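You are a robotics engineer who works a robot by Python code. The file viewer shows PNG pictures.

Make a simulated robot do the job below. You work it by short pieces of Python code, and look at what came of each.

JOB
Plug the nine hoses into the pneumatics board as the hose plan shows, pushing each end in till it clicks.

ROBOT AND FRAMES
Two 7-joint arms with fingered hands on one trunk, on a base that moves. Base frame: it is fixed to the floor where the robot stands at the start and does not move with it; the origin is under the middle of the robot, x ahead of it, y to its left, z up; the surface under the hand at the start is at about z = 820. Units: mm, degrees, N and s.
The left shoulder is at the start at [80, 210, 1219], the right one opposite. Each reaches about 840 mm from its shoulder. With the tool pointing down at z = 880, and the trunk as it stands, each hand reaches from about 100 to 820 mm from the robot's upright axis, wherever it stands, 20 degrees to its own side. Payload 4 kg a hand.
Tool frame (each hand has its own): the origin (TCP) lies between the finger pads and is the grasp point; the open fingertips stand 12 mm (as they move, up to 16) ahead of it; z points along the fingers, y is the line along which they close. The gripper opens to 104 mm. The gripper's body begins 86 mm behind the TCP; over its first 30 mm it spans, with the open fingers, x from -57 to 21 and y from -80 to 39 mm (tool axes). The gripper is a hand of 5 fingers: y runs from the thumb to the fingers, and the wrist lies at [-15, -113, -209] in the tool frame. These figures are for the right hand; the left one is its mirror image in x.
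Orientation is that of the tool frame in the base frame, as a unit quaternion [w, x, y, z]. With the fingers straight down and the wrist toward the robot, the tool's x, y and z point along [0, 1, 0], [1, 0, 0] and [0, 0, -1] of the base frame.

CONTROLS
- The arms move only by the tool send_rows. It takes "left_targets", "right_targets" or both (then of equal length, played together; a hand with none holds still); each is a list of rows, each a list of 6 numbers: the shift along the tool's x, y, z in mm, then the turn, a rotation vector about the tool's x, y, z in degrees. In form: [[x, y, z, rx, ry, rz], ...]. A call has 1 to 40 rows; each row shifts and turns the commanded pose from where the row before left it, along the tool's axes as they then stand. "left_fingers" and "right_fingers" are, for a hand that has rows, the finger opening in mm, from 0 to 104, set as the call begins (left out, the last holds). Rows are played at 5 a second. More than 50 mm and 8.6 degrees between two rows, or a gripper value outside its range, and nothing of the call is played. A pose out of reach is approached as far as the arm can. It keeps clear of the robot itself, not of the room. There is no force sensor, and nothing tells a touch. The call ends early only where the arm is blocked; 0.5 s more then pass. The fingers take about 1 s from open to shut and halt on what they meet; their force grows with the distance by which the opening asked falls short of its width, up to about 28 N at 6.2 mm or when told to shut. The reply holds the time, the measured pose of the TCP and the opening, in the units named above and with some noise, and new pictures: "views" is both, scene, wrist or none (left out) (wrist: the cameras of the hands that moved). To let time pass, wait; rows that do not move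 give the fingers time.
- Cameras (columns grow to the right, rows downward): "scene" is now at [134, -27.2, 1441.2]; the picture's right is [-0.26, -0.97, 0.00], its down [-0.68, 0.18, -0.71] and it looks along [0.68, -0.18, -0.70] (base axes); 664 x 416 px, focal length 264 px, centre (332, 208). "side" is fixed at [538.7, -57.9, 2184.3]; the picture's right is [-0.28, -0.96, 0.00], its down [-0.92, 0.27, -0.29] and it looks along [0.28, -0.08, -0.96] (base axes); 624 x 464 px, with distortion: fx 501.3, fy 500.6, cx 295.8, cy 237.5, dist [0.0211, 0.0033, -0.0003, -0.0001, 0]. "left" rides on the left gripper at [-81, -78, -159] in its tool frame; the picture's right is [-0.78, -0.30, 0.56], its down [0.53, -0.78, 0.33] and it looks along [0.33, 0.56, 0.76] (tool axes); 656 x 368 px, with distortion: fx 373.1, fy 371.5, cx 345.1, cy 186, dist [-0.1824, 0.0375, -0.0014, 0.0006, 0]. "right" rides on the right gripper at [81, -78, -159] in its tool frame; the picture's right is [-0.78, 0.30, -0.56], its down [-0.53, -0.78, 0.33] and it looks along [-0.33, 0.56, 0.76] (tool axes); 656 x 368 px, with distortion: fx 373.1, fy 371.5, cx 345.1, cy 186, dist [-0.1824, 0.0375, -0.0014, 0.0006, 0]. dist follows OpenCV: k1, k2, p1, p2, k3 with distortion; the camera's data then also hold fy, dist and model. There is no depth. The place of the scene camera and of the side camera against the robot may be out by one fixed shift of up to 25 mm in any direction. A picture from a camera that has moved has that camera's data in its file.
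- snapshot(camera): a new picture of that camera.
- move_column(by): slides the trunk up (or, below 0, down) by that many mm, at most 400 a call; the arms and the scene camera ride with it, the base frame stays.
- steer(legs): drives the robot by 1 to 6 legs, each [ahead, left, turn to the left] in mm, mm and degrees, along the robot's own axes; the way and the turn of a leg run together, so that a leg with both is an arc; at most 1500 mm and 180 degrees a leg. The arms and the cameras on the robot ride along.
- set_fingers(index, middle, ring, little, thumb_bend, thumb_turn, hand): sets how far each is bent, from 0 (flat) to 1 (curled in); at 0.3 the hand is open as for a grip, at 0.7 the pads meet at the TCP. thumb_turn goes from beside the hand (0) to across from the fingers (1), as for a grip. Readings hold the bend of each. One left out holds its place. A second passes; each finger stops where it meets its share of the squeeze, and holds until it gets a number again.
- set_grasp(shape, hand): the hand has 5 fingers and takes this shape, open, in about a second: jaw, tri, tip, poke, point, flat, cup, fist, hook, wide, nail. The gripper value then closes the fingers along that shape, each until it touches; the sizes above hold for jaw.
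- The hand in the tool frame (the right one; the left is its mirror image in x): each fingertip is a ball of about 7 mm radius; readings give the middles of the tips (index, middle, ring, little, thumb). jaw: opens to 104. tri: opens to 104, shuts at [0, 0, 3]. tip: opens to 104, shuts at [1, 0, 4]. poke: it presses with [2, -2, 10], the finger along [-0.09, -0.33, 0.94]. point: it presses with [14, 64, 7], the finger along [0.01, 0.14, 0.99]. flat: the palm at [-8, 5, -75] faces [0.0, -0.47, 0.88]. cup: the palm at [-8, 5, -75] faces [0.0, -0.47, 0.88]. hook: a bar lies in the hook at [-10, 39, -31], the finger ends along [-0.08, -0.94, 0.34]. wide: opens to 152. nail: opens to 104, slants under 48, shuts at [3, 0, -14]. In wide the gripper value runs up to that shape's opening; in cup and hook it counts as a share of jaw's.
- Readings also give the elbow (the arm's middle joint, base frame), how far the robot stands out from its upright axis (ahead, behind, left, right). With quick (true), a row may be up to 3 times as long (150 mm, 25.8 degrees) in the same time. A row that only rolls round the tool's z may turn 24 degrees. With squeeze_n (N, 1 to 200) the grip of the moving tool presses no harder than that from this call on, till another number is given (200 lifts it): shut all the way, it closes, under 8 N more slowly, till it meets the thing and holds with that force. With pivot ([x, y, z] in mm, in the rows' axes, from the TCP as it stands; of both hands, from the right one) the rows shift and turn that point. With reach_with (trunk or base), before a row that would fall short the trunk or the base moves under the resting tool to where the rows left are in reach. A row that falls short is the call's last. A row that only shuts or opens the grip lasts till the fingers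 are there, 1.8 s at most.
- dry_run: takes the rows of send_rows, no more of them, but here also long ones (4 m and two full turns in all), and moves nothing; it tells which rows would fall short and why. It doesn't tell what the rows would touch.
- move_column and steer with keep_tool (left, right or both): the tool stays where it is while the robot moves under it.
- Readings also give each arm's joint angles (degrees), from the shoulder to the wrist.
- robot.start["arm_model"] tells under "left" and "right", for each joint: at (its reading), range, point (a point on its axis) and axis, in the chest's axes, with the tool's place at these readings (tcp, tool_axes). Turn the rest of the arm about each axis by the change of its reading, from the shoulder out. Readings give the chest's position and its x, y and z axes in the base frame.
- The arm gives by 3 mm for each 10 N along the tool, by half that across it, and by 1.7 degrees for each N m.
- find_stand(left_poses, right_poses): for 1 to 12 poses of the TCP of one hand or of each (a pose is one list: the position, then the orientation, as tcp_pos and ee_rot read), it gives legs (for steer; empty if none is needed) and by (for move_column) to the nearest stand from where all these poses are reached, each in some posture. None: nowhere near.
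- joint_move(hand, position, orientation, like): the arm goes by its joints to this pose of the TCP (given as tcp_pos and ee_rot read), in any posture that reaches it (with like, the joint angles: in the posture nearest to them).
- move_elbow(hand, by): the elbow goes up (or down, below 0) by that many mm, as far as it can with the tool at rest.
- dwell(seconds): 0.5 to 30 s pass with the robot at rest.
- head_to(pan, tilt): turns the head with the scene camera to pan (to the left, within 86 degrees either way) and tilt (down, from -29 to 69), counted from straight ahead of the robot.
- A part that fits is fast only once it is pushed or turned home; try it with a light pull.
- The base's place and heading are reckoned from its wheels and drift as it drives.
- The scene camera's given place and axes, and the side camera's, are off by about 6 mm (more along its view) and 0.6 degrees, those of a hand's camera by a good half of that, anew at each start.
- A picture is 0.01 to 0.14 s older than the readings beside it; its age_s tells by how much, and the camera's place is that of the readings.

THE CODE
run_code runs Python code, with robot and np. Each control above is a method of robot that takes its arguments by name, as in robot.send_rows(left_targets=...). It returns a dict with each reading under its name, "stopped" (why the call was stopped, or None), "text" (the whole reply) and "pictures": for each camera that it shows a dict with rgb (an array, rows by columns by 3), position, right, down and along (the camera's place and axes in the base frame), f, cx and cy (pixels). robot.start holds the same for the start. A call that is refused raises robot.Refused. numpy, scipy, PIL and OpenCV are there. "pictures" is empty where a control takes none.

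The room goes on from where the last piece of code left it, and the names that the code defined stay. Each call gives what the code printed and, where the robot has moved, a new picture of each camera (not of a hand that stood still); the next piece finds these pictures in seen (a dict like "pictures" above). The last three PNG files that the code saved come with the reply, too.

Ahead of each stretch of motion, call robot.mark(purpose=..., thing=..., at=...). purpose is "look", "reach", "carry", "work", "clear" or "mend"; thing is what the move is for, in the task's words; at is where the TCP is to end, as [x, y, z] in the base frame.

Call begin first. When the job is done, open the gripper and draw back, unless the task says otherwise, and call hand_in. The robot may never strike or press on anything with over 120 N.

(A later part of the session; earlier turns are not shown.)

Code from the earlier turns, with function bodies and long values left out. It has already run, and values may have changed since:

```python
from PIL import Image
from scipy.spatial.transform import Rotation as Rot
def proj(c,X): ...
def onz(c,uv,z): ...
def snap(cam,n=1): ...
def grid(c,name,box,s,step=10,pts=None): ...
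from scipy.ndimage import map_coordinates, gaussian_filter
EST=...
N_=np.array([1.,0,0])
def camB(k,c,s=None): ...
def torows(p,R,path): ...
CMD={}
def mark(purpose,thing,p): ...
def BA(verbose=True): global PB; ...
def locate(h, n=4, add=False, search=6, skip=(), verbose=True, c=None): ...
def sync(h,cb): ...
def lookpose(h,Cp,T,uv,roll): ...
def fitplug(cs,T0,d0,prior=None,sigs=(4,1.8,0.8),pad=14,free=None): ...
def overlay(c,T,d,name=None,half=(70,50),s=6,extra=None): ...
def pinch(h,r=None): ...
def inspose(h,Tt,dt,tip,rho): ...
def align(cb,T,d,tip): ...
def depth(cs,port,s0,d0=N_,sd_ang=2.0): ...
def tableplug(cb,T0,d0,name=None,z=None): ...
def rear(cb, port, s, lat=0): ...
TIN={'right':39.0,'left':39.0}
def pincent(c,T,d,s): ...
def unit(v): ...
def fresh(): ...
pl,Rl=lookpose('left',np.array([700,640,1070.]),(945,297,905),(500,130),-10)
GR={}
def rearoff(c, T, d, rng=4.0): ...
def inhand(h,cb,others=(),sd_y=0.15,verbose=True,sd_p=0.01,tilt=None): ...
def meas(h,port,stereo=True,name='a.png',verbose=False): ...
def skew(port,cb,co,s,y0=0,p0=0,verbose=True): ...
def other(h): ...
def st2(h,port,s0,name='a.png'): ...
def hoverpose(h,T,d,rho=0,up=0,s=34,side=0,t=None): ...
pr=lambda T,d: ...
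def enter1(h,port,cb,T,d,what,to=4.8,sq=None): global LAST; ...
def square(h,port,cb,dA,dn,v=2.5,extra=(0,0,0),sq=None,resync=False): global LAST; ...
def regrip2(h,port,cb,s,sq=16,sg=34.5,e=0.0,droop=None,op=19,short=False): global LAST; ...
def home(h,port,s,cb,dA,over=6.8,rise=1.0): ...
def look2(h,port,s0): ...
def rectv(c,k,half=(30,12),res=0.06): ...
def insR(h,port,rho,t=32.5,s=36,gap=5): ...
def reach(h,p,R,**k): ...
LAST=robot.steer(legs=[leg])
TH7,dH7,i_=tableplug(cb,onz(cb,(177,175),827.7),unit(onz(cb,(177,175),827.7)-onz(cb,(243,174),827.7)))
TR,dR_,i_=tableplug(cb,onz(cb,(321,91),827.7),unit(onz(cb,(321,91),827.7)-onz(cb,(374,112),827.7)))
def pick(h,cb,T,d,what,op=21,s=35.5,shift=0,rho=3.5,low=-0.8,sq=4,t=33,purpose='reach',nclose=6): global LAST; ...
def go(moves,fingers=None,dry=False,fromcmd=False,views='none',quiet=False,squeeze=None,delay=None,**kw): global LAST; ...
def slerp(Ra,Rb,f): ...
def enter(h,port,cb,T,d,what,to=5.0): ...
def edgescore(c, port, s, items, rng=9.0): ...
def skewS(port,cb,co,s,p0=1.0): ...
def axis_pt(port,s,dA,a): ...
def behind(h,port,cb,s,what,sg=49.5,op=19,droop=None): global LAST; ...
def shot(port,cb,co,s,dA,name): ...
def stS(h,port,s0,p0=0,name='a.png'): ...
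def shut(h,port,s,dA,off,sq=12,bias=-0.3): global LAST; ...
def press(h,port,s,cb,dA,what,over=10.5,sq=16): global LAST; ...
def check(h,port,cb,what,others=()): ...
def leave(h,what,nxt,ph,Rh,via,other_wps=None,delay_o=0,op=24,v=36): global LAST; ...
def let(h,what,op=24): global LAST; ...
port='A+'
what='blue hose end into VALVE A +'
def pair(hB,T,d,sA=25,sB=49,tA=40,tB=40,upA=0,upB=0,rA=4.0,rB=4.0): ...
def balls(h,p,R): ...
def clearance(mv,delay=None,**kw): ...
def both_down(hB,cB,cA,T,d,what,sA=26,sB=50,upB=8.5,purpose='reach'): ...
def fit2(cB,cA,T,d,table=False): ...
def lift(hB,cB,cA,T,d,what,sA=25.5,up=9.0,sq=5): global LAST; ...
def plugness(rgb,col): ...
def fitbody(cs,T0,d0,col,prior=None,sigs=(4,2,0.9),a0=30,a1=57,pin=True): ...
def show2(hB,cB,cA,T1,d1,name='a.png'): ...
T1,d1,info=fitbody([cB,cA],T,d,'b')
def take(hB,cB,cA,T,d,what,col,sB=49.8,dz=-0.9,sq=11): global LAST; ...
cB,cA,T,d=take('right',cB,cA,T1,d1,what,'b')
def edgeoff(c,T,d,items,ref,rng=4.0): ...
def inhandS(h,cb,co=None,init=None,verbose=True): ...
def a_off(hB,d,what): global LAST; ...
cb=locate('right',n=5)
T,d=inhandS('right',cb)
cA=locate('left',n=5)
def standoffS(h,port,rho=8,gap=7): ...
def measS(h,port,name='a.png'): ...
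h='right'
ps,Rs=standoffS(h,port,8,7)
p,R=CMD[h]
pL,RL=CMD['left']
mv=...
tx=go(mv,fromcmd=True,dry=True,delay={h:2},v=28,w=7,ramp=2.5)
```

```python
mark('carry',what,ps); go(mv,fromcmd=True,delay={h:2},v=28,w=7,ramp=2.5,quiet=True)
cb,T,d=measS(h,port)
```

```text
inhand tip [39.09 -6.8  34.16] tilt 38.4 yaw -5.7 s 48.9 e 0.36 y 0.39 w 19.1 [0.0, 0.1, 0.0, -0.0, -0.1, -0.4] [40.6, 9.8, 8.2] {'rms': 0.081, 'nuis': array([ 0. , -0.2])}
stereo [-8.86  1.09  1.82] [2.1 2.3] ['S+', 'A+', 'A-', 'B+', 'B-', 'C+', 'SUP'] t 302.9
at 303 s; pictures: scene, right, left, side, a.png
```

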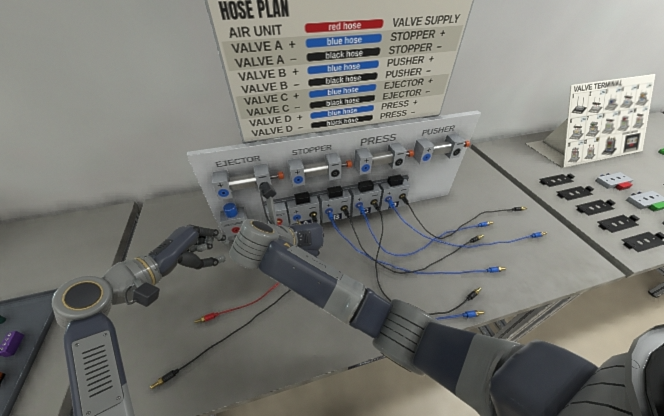

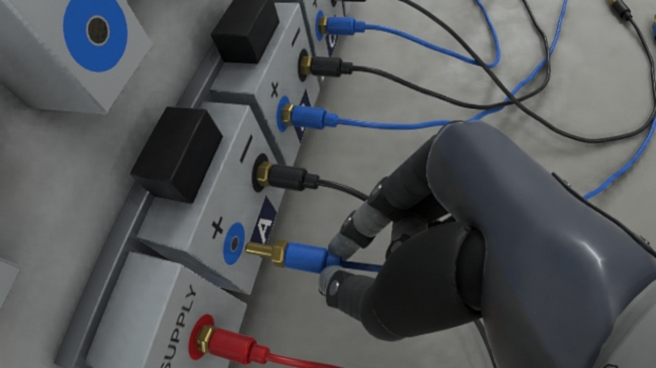

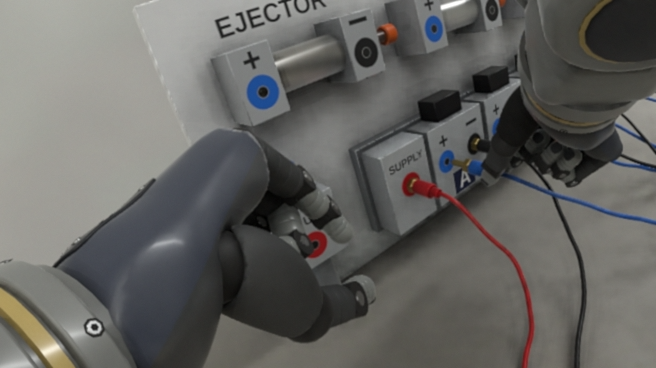

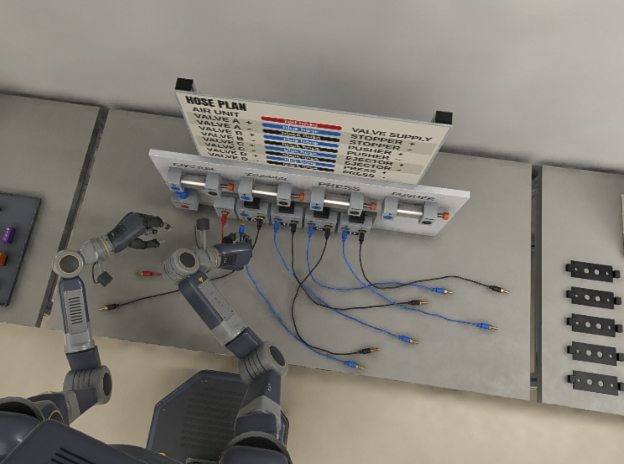

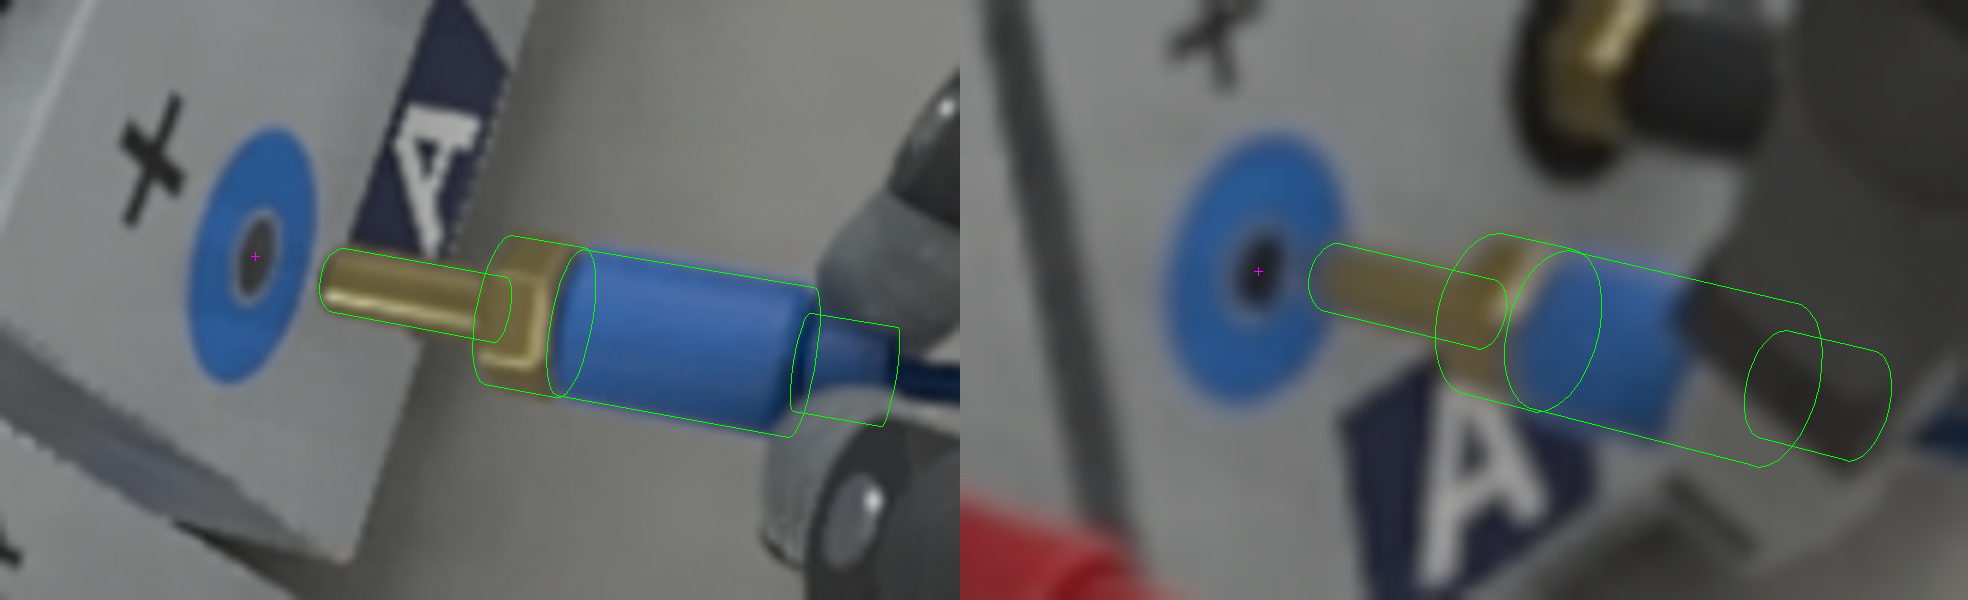

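```python
def enterS(h,port,cb,T,d,what,to=6.5):
    global LAST
    mark('work','push '+what,cb['p']+(PB[port]+16*N_-T))
    for it in range(2):
        e=T-PB[port]
        if np.linalg.norm(e[1:])<1.5 and np.degrees(np.linalg.norm(d[1:]))<2.8 and -10<e[0]<-1: break
        p2,R2=align(cb,T,d,PB[port]-3.2*N_); sync(h,cb)
        go({h:[(p2,R2)]},fromcmd=True,v=5,w=3,quiet=True)
        cb,T,d=measS(h,port,name='b.png')
    e=T-PB[port]
    if np.linalg.norm(e[1:])>1.6: raise RuntimeError('still off')
    sync(h,cb); p,R=CMD[h]; pa,Ra=align(cb,T,d,PB[port]+e[0]*N_); pa=pa-np.clip(e*[0,1,1],-0.2,0.2)
    n=int(np.ceil((to-e[0]-1)/2.8)); path=[(pa+[1.0,0,0],Ra)]+[(pa+N_*(1+(to-e[0]-1)*k/n),Ra) for k in range(1,n+1)]
    LAST=robot.send_rows(views='none',**{h+'_targets':torows(p,R,path)}); CMD[h]=path[-1]
    return stS(h,port,4.5)
s,cb,dA=enterS(h,port,cb,T,d,what)
```

```text
inhand tip [38.84 -6.91 34.21] tilt 39.0 yaw -5.8 s 48.8 e 0.1 y 0.31 w 19.1 [-0.0, 0.0, 0.0, 0.0, -0.1, -0.2] [38.9, 6.7, 8.0] {'rms': 0.084, 'nuis': array([ 0.11, -0.31])}
stereo [-2.8   0.26  0.04] [-0.  -0.4] ['S+', 'A+', 'A-', 'B+', 'B-', 'C+', 'SUP'] t 304.0
depth 4.85 relief l (-1.7, 6.6) lag [-0.37  0.23  0.19] rot [-0.25  0.08 -0.04] pinch [-43.18   0.48  -0.14] idx [2.5, 6.6, 4.1] th [-1.6, -11.3, 3.1] t 305.2
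skewS [0.5 0.9] [(np.float64(-0.15), 43.0), (np.float64(0.4), 10.3)]
  grip s 48.0 off axis [0.85 0.59] gap 18.4
at 305 s; pictures: scene, right, side, b.png, a.png
```

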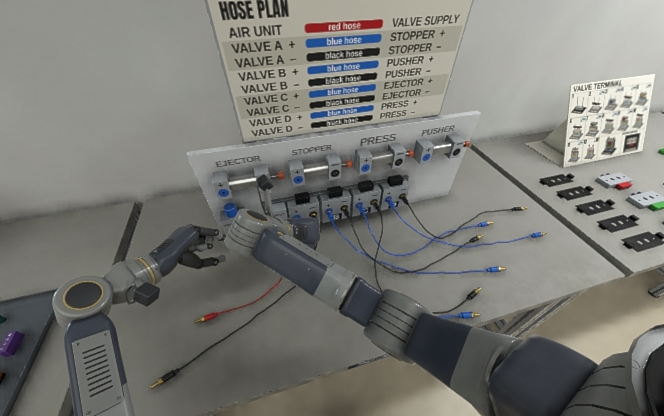

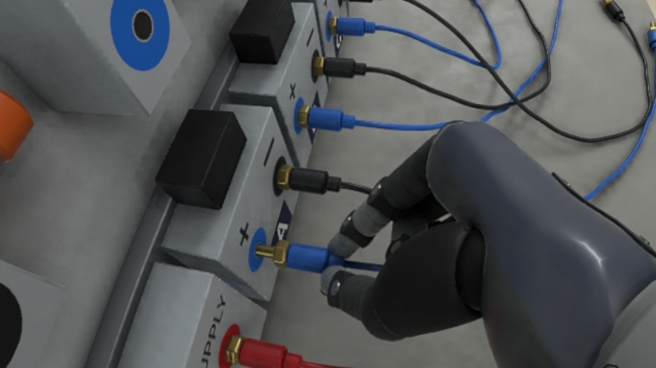

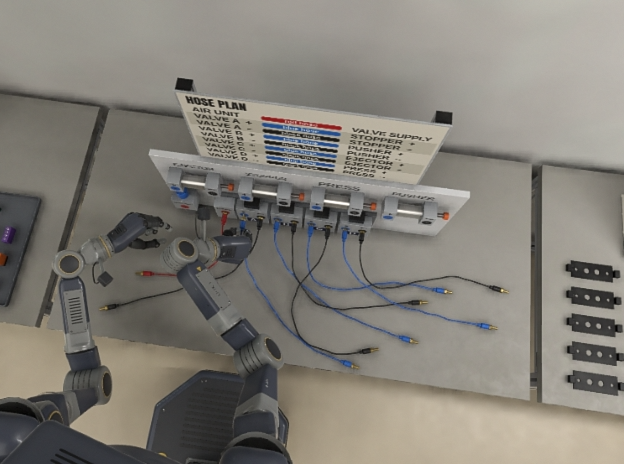

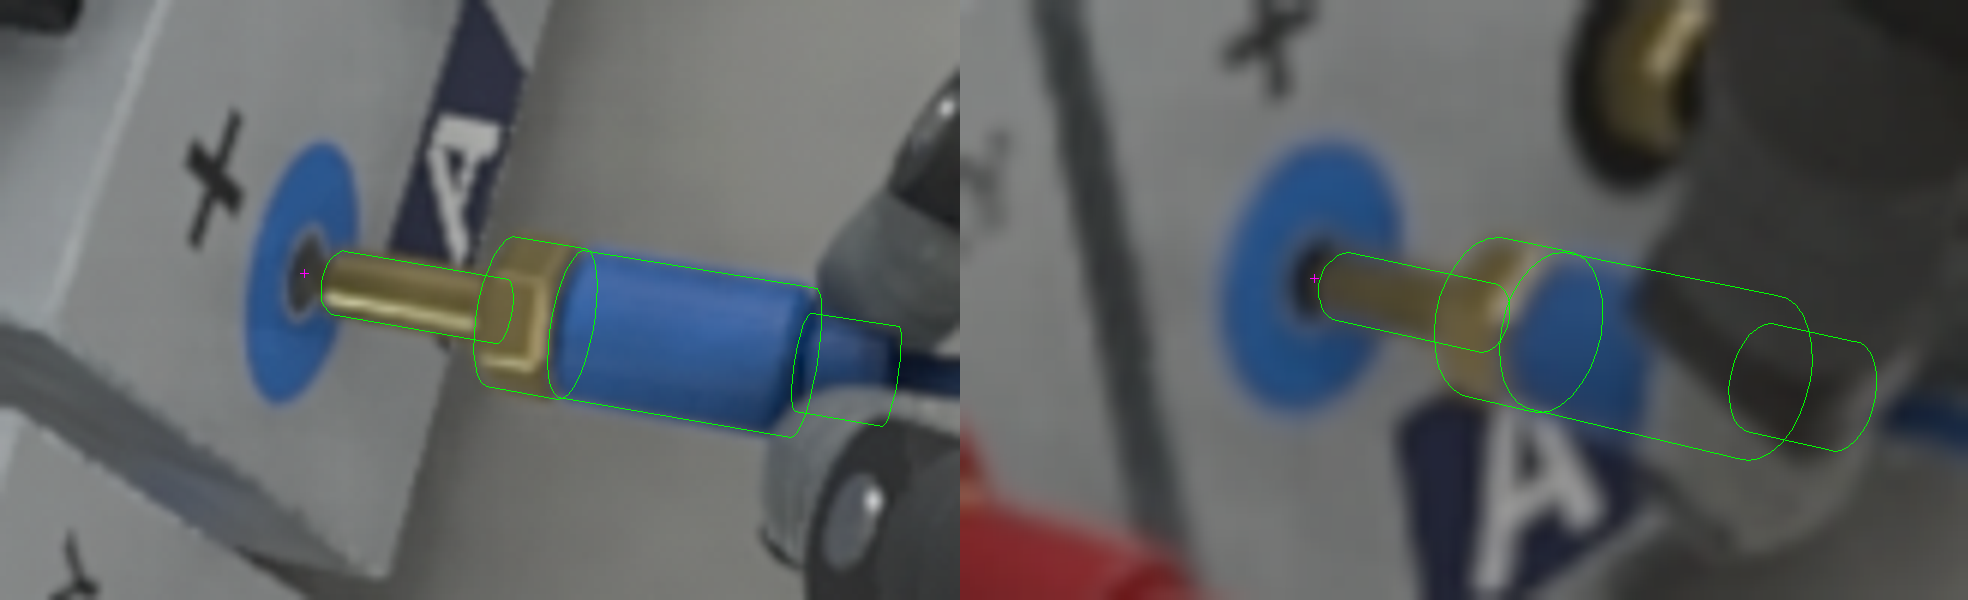

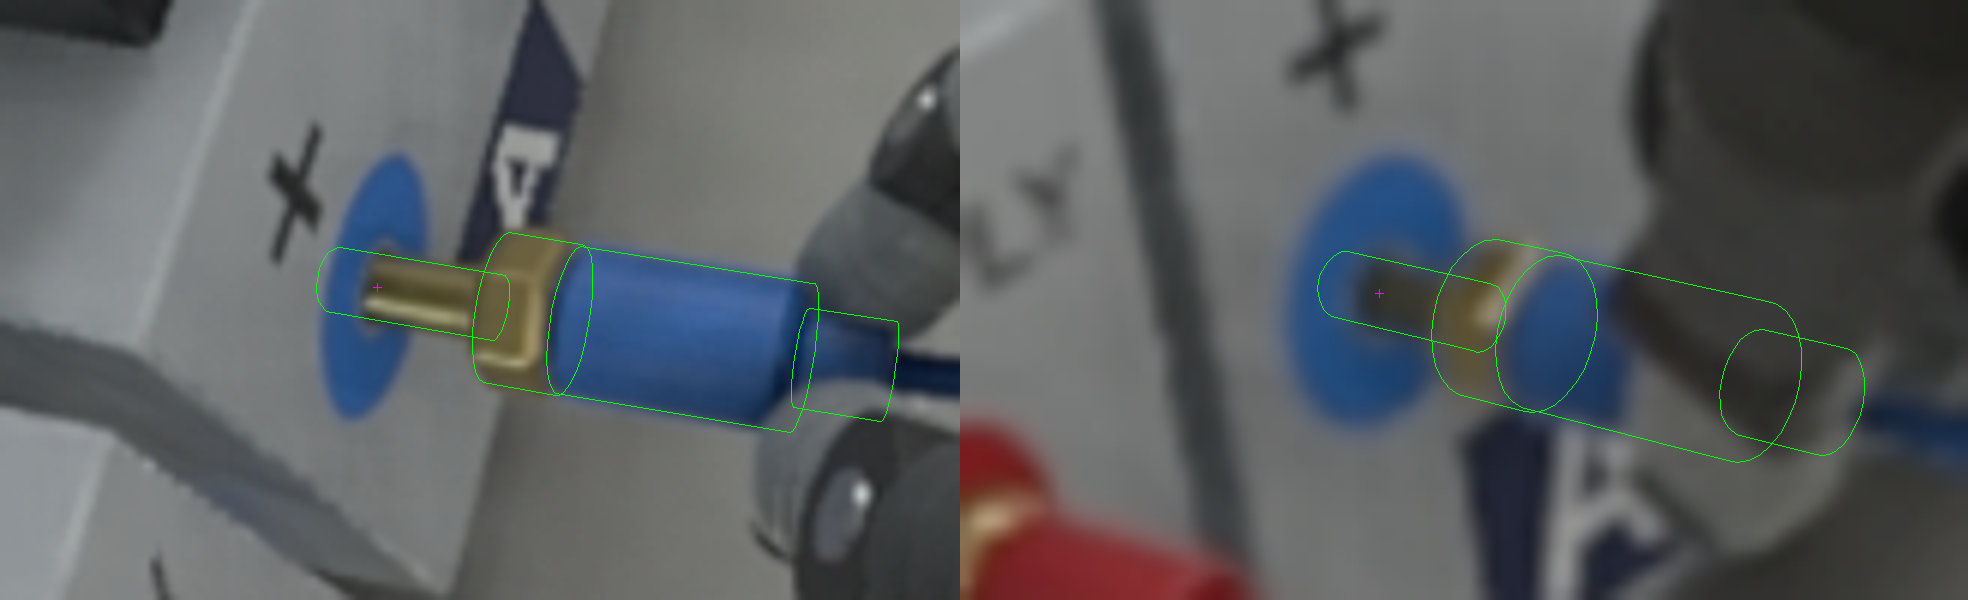

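```python
def press(h,port,s,cb,dA,what,over=9.8,sq=16,lat=1.7):
    global LAST
    sg=1 if h=='right' else -1; p,R=CMD[h]; M=cb['p']+cb['R']@pinch(h)[0]; g=s-(M-PB[port])[0]; L=g-0.6*s; lag=(cb['p']-p)[0]
    dl,dz=dA[1]*L,dA[2]*L; tot=15.5-s+max(g-47,0)+over+min(lag+0.4,0); mark('work','push '+what,cb['p']+[15.5-s+2,dl,dz])
    n=int(np.ceil((tot-2)/3.0)); path=[(p+[2,dl,dz],R)]
    for k in range(1,n+1): f=k/n; path.append((p+[2+(tot-2)*f,dl+lat*sg*f**1.5,dz+0.4*f],R))
    LAST=robot.send_rows(views='none',squeeze_n=sq,**{h+'_targets':torows(p,R,path)}); CMD[h]=path[-1]
    s,cb,dA=stS(h,port,14.8); print('  rear',rear(cb,port,s+0.3)); return s,cb,dA
s,cb,dA=press(h,port,s,cb,dA,what)
```

```text
depth 15.24 relief l (-1.65, 6.5) lag [-9.44 -1.07 -0.28] rot [-0.39  0.66 -0.4 ] pinch [-32.2   -0.79  -0.72] idx [0.5, 8.1, 5.0] th [-2.6, -8.2, 2.2] t 307.0
skewS [0.4 0.4] [(np.float64(-0.2), 37.5), (np.float64(0.05), 10.3)]
  grip s 47.4 off axis [-0.51 -0.48] gap 16.8
  rear [14.9, 17.5]
at 307 s; pictures: scene, right, side, a.png
```

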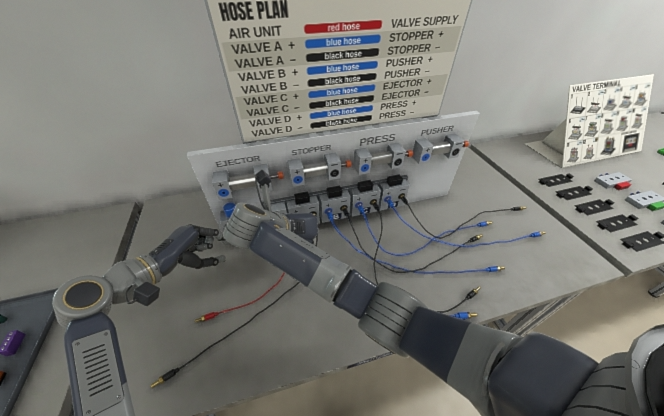

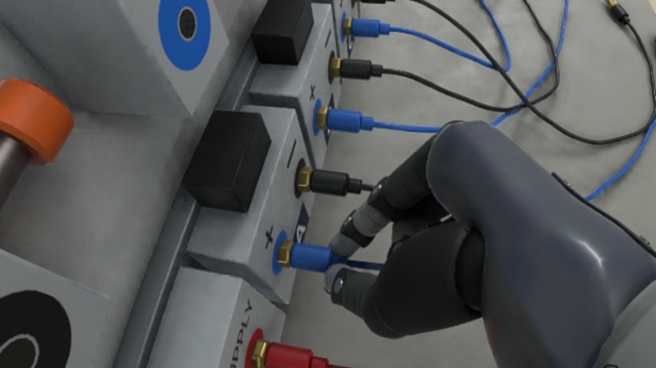

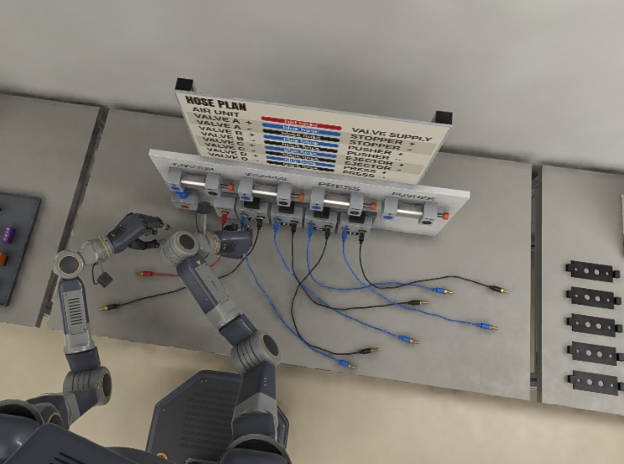

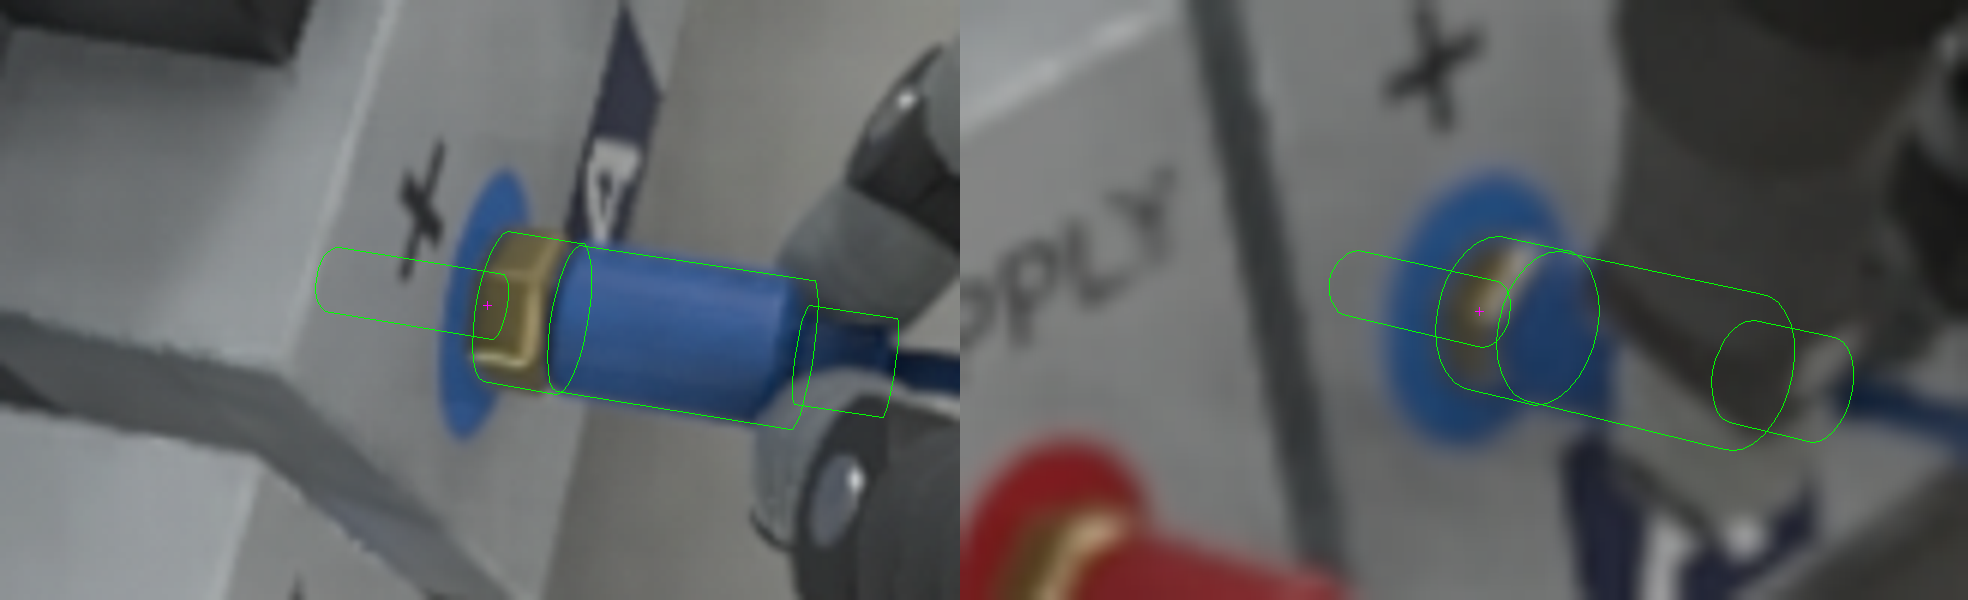

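```python
def compare(h,ks,name='b.png'):
    cb=locate(h,n=8,verbose=False); out={}
    for k in ks:
        s_,d_,a_=depth([cb],k,15.5,sd_ang=0.3); out[k]=s_; print('  ',k,round(s_,2),rear(cb,k,15.8))
    Image.fromarray(np.vstack([rectv(cb,k) for k in ks])).save(name); return out
o=compare(h,['A+','A-','B+'],'c.png')
if o['A+']>15.15: s,cb=check(h,port,cb,what,['A-','B+'])
```

```text
A+ 15.25 [14.9, 17.6]
   A- 15.17 [15.4, 15.8]
   B+ 15.04 [15.3, 15.5]
depth 15.31 relief l (-1.45, 6.1) lag [ 2.79 -0.03 -0.36] rot [-0.26 -0.11 -0.07] pinch [-34.51   1.     0.27] idx [0.8, 6.3, 3.2] th [-1.3, -9.3, 2.7] t 308.3
   A+ 15.32 [12.8, 17.7]
   A- 15.2 [15.4, 15.8]
   B+ 15.16 [15.1, 15.4]
at 308 s; pictures: scene, side, c.png, b.png
```

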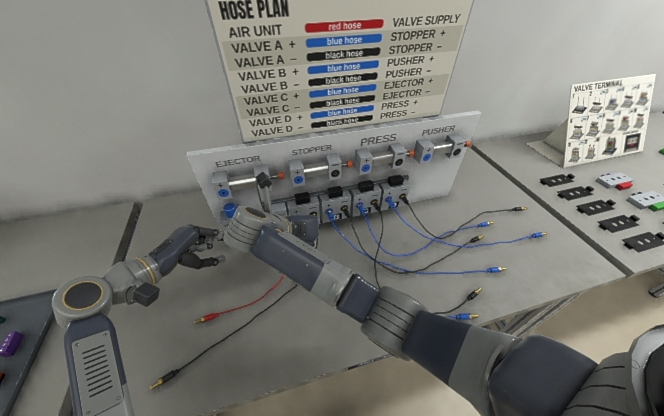

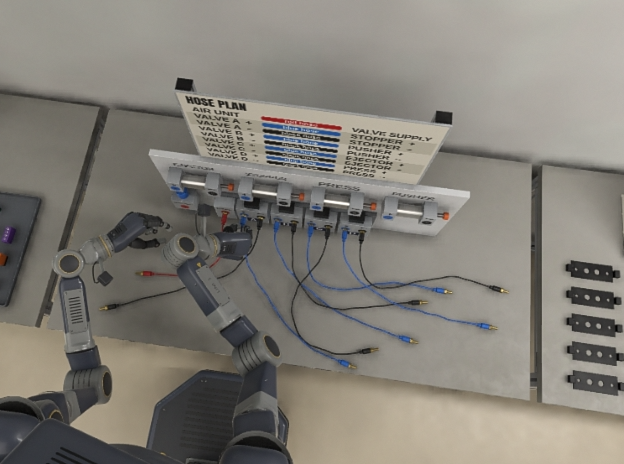

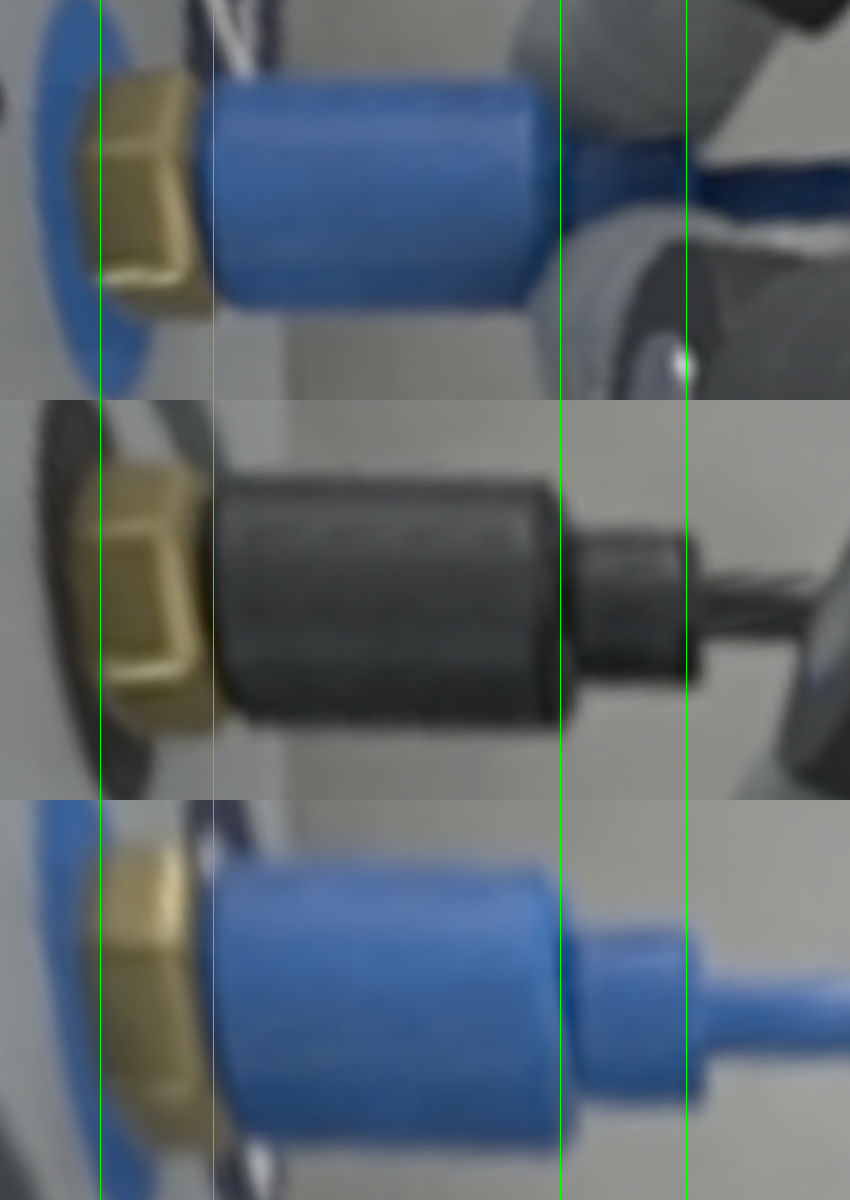

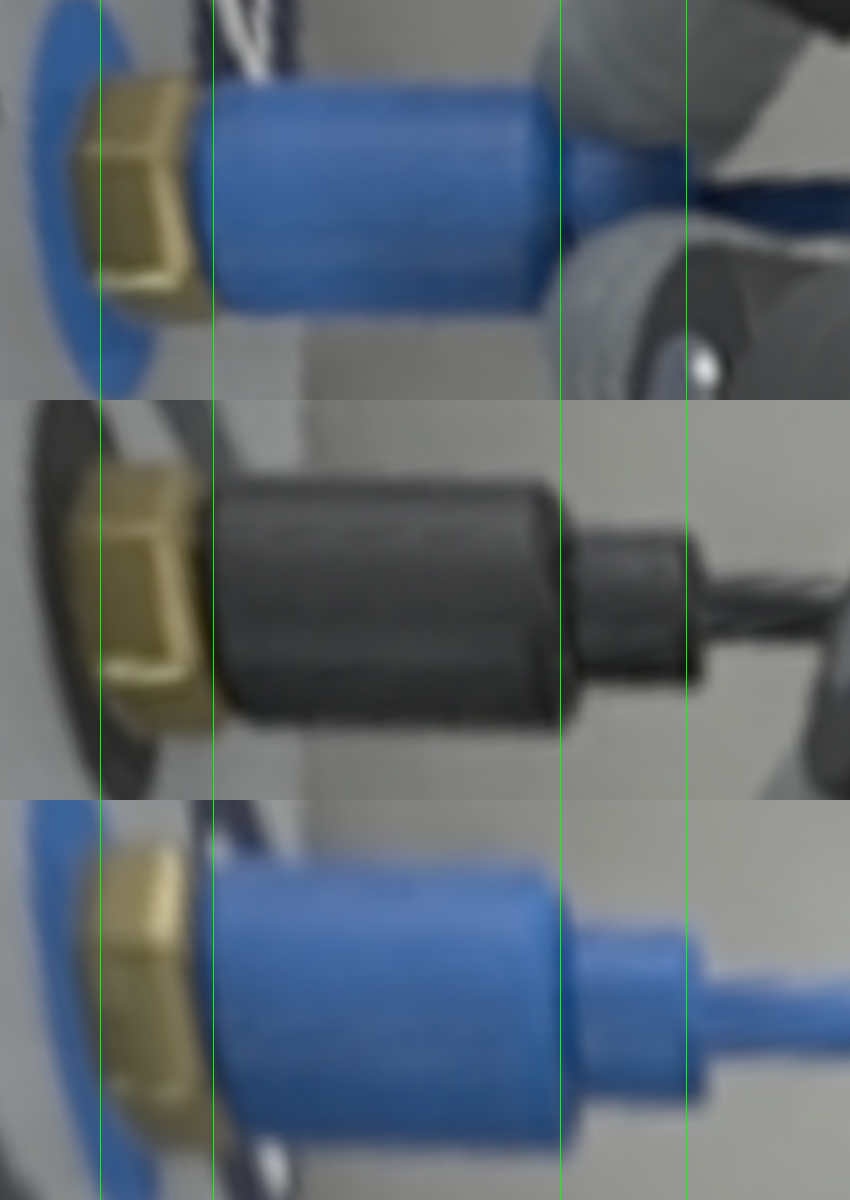

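```python
def side_tail(uvt,uvr,n=6):
    cs=camB('side',snap('side',n),EST['st'][0]); a,b=onz(cs,uvt,827.7),onz(cs,uvr,827.7); return a,unit(a-b)
cs=camB('side',snap('side',8),EST['st'][0])
pts=proj(cs,np.array([TH7,TH7-51*dH7,TR,TR-51*dR_]))
grid(cs,'a.png',(80,240,200,330),8,10,pts)
def hovers(hB,T0,d0):
    (pA,RA),(pB,RB)=pair(hB,T0,d0,sA=26,sB=50,upA=-0.5,upB=8.5); y=RB[:,1]*[1,1,0]
    return (pA+[0,0,46]+14*d0-6*y,RA),(pB+[0,0,36]-6*d0-10*y,RB)
(hA_,RA),(hB_,RB)=hovers('right',TH7,dH7)
pv,Rv=lookpose('left',np.array([715,600,1160.]),(930,279,1034),(490,140),-10); print(pv,reach('left',pv,Rv),np.degrees(Rot.from_matrix(RA.T@Rv).magnitude()))
pv2,Rv2=lookpose('left',np.array([700,850,1060.]),(935,553,905),(490,140),-10); print(pv2,reach('left',pv2,Rv2))
```

```text
[ 872.08  515.91 1064.32] 47 63.3468846176657
[858.64 784.43 953.07] 31
at 308 s; pictures: a.png
```

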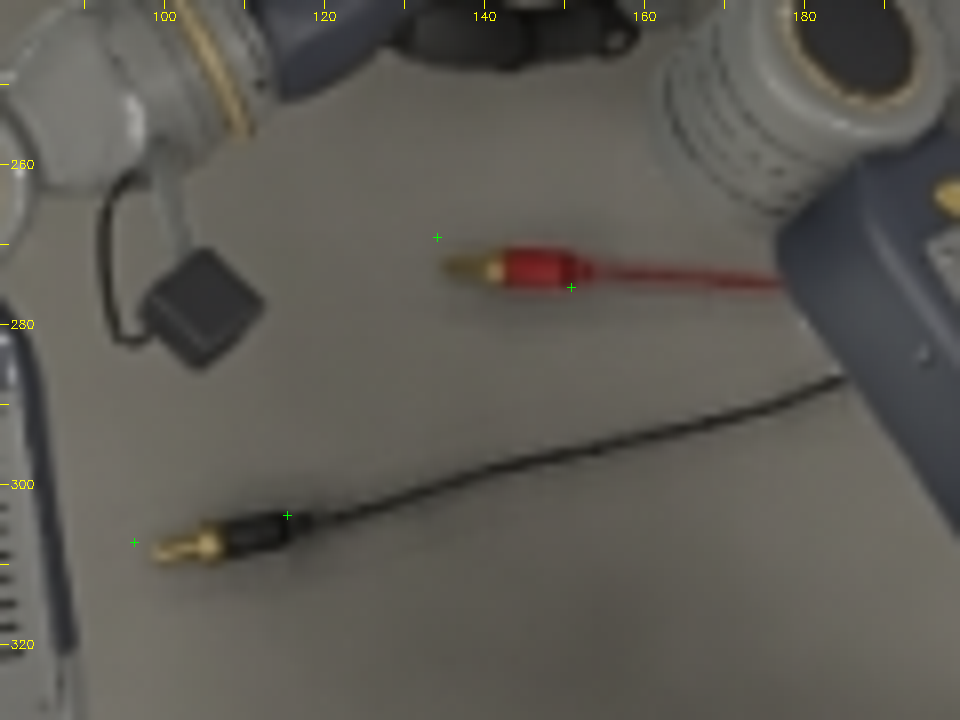

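```python
let(h,what,op=21)
T0,d0=side_tail((98.5,308.7),(118.5,304.5)); print(T0,d0)
hB='right'; h=hB; port='S-'; what='black hose end into STOPPER -'; col='k'
(hA_,RA),(hB_,RB)=hovers(hB,T0,d0); p,R=CMD['right']; co=locate('left',verbose=False); sync('left',co); pL,RL=CMD['left']
mv={'right':[(np.array([760,510,945.]),slerp(R,RB,0.55)),(hB_+[15,-25,18],slerp(R,RB,0.95)),(hB_,RB)],'left':[(np.array([730,705,935.]),slerp(RL,RA,0.7)),(hA_,RA)]}
clearance(mv,v=36,w=7.5); tx=go(mv,fromcmd=True,dry=True,v=36,w=7.5); print(tx[:300])
```

```text
[654.   742.14 827.7 ] [-0.35  0.94  0.  ]
rows 18 hand gap [87, 90, 99, 116, 137, 160, 183, 202, 218, 224, 212, 187, 160, 133, 107, 80, 53, 34, 24] 
  board gap [44, 51, 62, 76, 90, 102, 112, 121, 131, 142, 151, 161, 170, 180, 191, 201, 207, 212, 215]
every row is in reach
left fingertips at the last pose, as now bent (base frame): [[921.0, 384.0, 871.0], [905.0, 426.0, 905.0], [902.0, 443.0, 902.0], [902.0, 456.0, 900.0], [884.0, 388.0, 874.0]]
right fingertips at the last pose, as now bent (base frame): [[916.0, 341.0, 870.0], [893.0, 303.0, 90
at 310 s; pictures: scene, right, side
```

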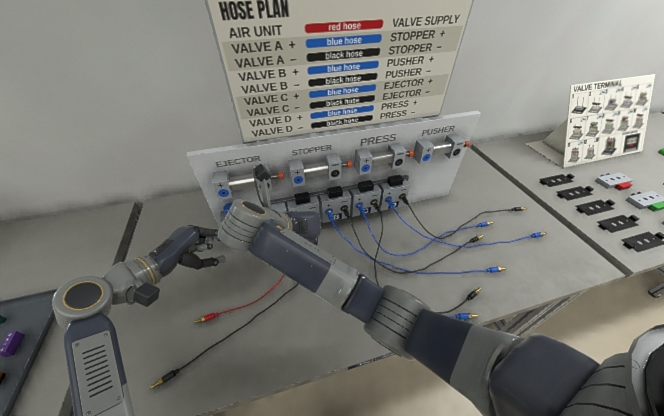

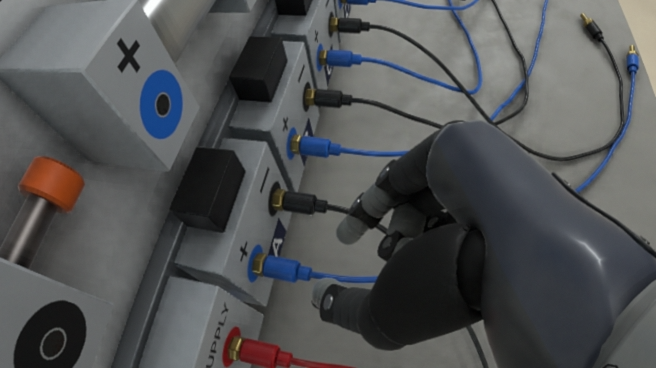

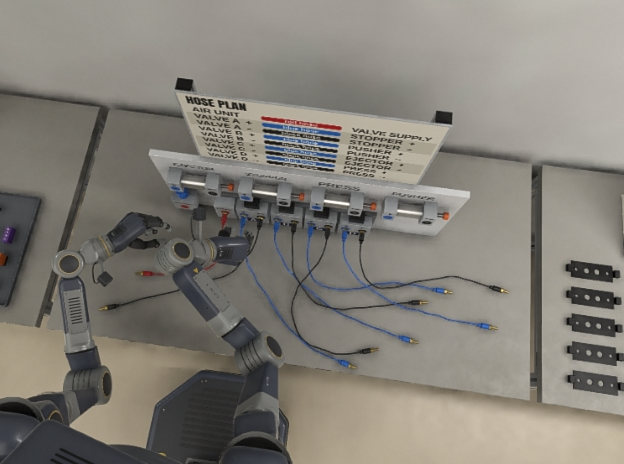

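```python
mark('reach',what,hB_); go(mv,fromcmd=True,v=36,w=7.5,quiet=True)
def hoverlook(hB,T0,d0,col):
    cB=locate(hB,n=5,verbose=False); cA=locate(other(hB),n=5,verbose=False)
    T,d,iB=tableplug(cB,T0,d0); print(T,np.degrees(np.arctan2(d[1],d[0])).round(1),iB,list(cB['obs']),list(cA['obs']))
    Image.fromarray(np.hstack([overlay(cB,T,d),overlay(cA,T,d)])).save('a.png'); return cB,cA,T,d
cB,cA,T,d=hoverlook(hB,T0,d0,col)
```

```text
[654.11 741.16 827.73] 109.7 {'rms': 0.055, 'nuis': array([-0.23,  0.28])} [] []
at 314 s; pictures: scene, right, left, side, a.png
```

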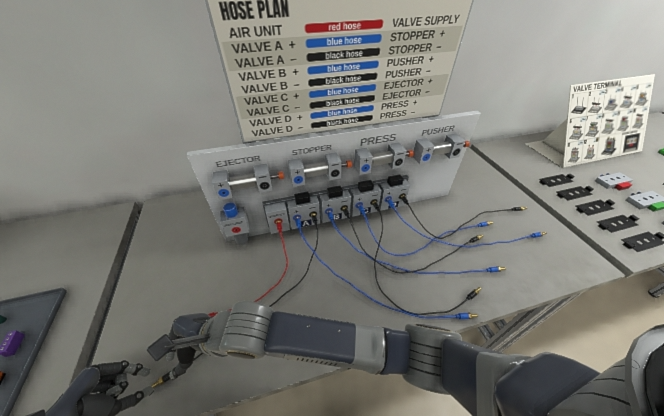

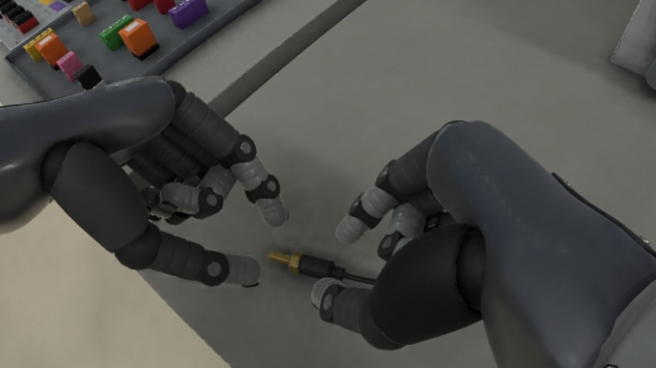

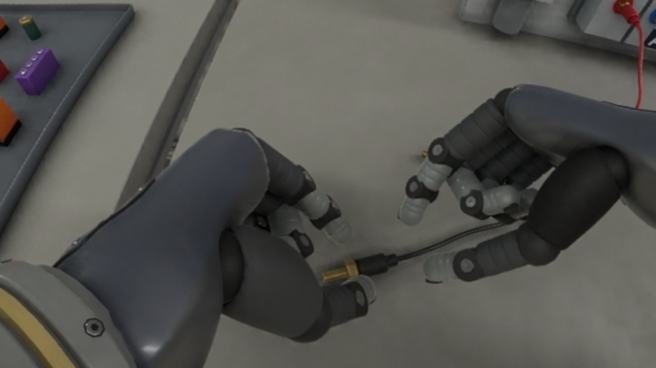

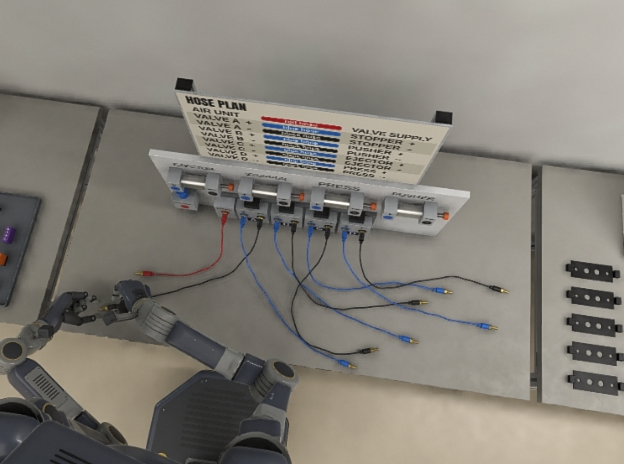

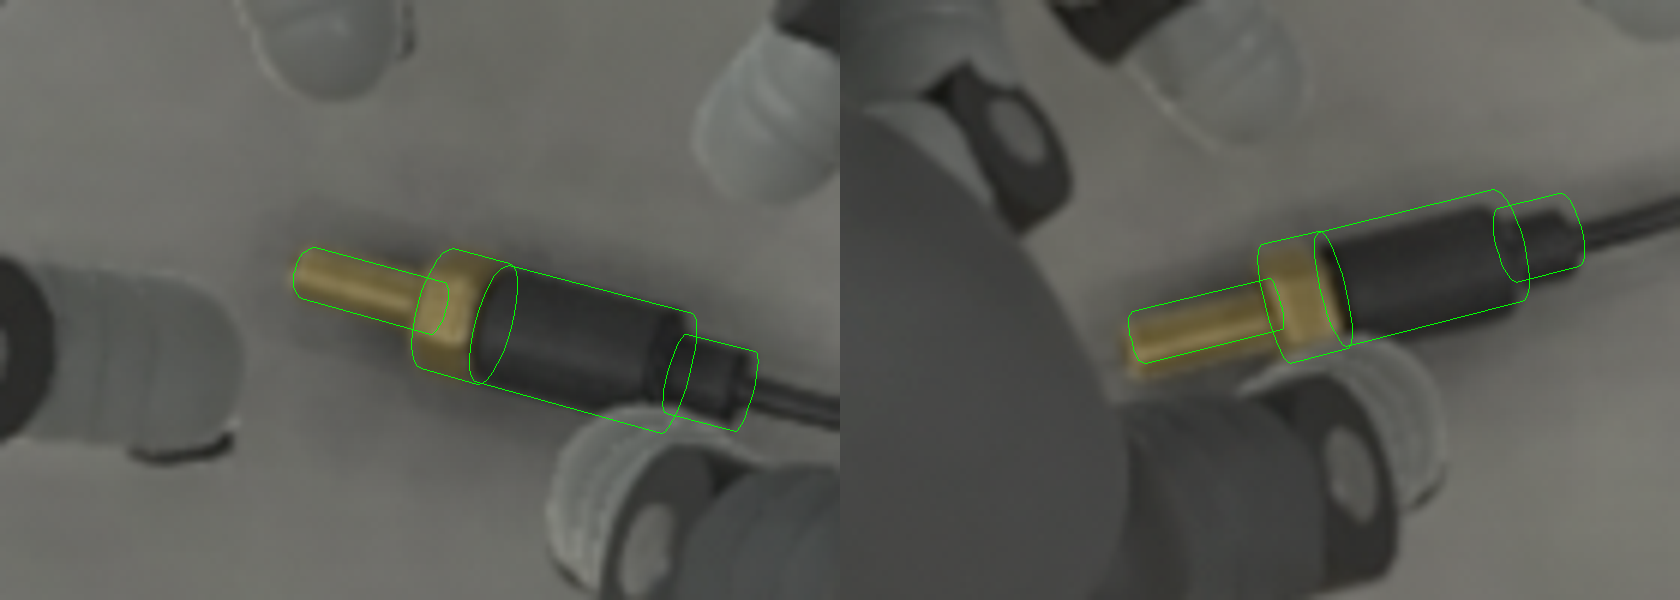

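```python
def both_down(hB,cB,cA,T,d,what,col,sA=27.5,sB=50,upB=7.0,purpose='reach'):
    hA=other(hB); (pA,RA),(pB,RB)=pair(hB,T,d,sA=sA,sB=sB,upA=-0.3,upB=upB)
    sync(hB,cB); sync(hA,cA); mark(purpose,what,pB)
    mv={hA:[(pA+[0,0,16],RA),(pA,RA)],hB:[(pB+[0,0,14],RB),(pB,RB)]}
    go(mv,fromcmd=True,v=16,quiet=True)
    cB=locate(hB,n=5,verbose=False); cA=locate(hA,n=5,verbose=False); res={}
    for nm,h_,c in (('A',hA,cA),('B',hB,cB)):
        T1,d1,info=tableplug(c,T,d); res[nm]=(T1,d1); M=c['p']+c['R']@pinch(h_)[0]; g=(T1-M)@d1
        print(nm,T1,np.degrees(np.arctan2(d1[1],d1[0])).round(1),info,'s %.1f'%g,'off',M-(T1-g*d1),'lag',c['p']-CMD[h_][0],list(c['obs']))
    Image.fromarray(np.hstack([overlay(cB,*res['B'],half=(80,50)),overlay(cA,*res['A'],half=(80,50))])).save('a.png')
    return cB,cA,res
cB,cA,res=both_down(hB,cB,cA,T,d,what,col)
for c,k in ((cB,'B'),(cA,'A')):
    T1,d1=res[k]; e=np.cross(d1,T1-c['position']); e/=np.linalg.norm(e)
    for a in (38,47): print(k,a,map_coordinates(c['rgb'].mean(-1),proj(c,T1-a*d1+np.arange(-11,11.1,1)[:,None]*e).T[::-1],order=1).round().astype(int))
```

```text
A [653.47 742.23 827.71] 107.9 {'rms': 0.226, 'nuis': array([ 0.54, -0.57])} s 27.5 off [2.88 0.93 2.12] lag [1.85 2.15 2.6 ] []
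B [652.89 740.12 827.73] 111.4 {'rms': 0.064, 'nuis': array([-0.63,  0.37])} s 49.6 off [-2.   -0.78  7.71] lag [-2.33 -0.96  0.53] []
B 38 [43 45 44 42 41 37 23 20 22 25 28 33 38 38 30 22 17 15 24 38 38 38 39]
B 47 [60 50 47 45 43 40 38 37 26 17 22 29 33 32 22 17 29 37 37 37 48 74 73]
A 38 [38 37 36 36 25 16 18 19 20 21 22 25 23 17 16 14 15 30 34 34 37 39 40]
A 47 [32 34 36 37 37 37 26 14 14 19 22 22 16 15 29 33 34 35 37 39 40 40 39]
at 316 s; pictures: scene, right, left, side, a.png
```

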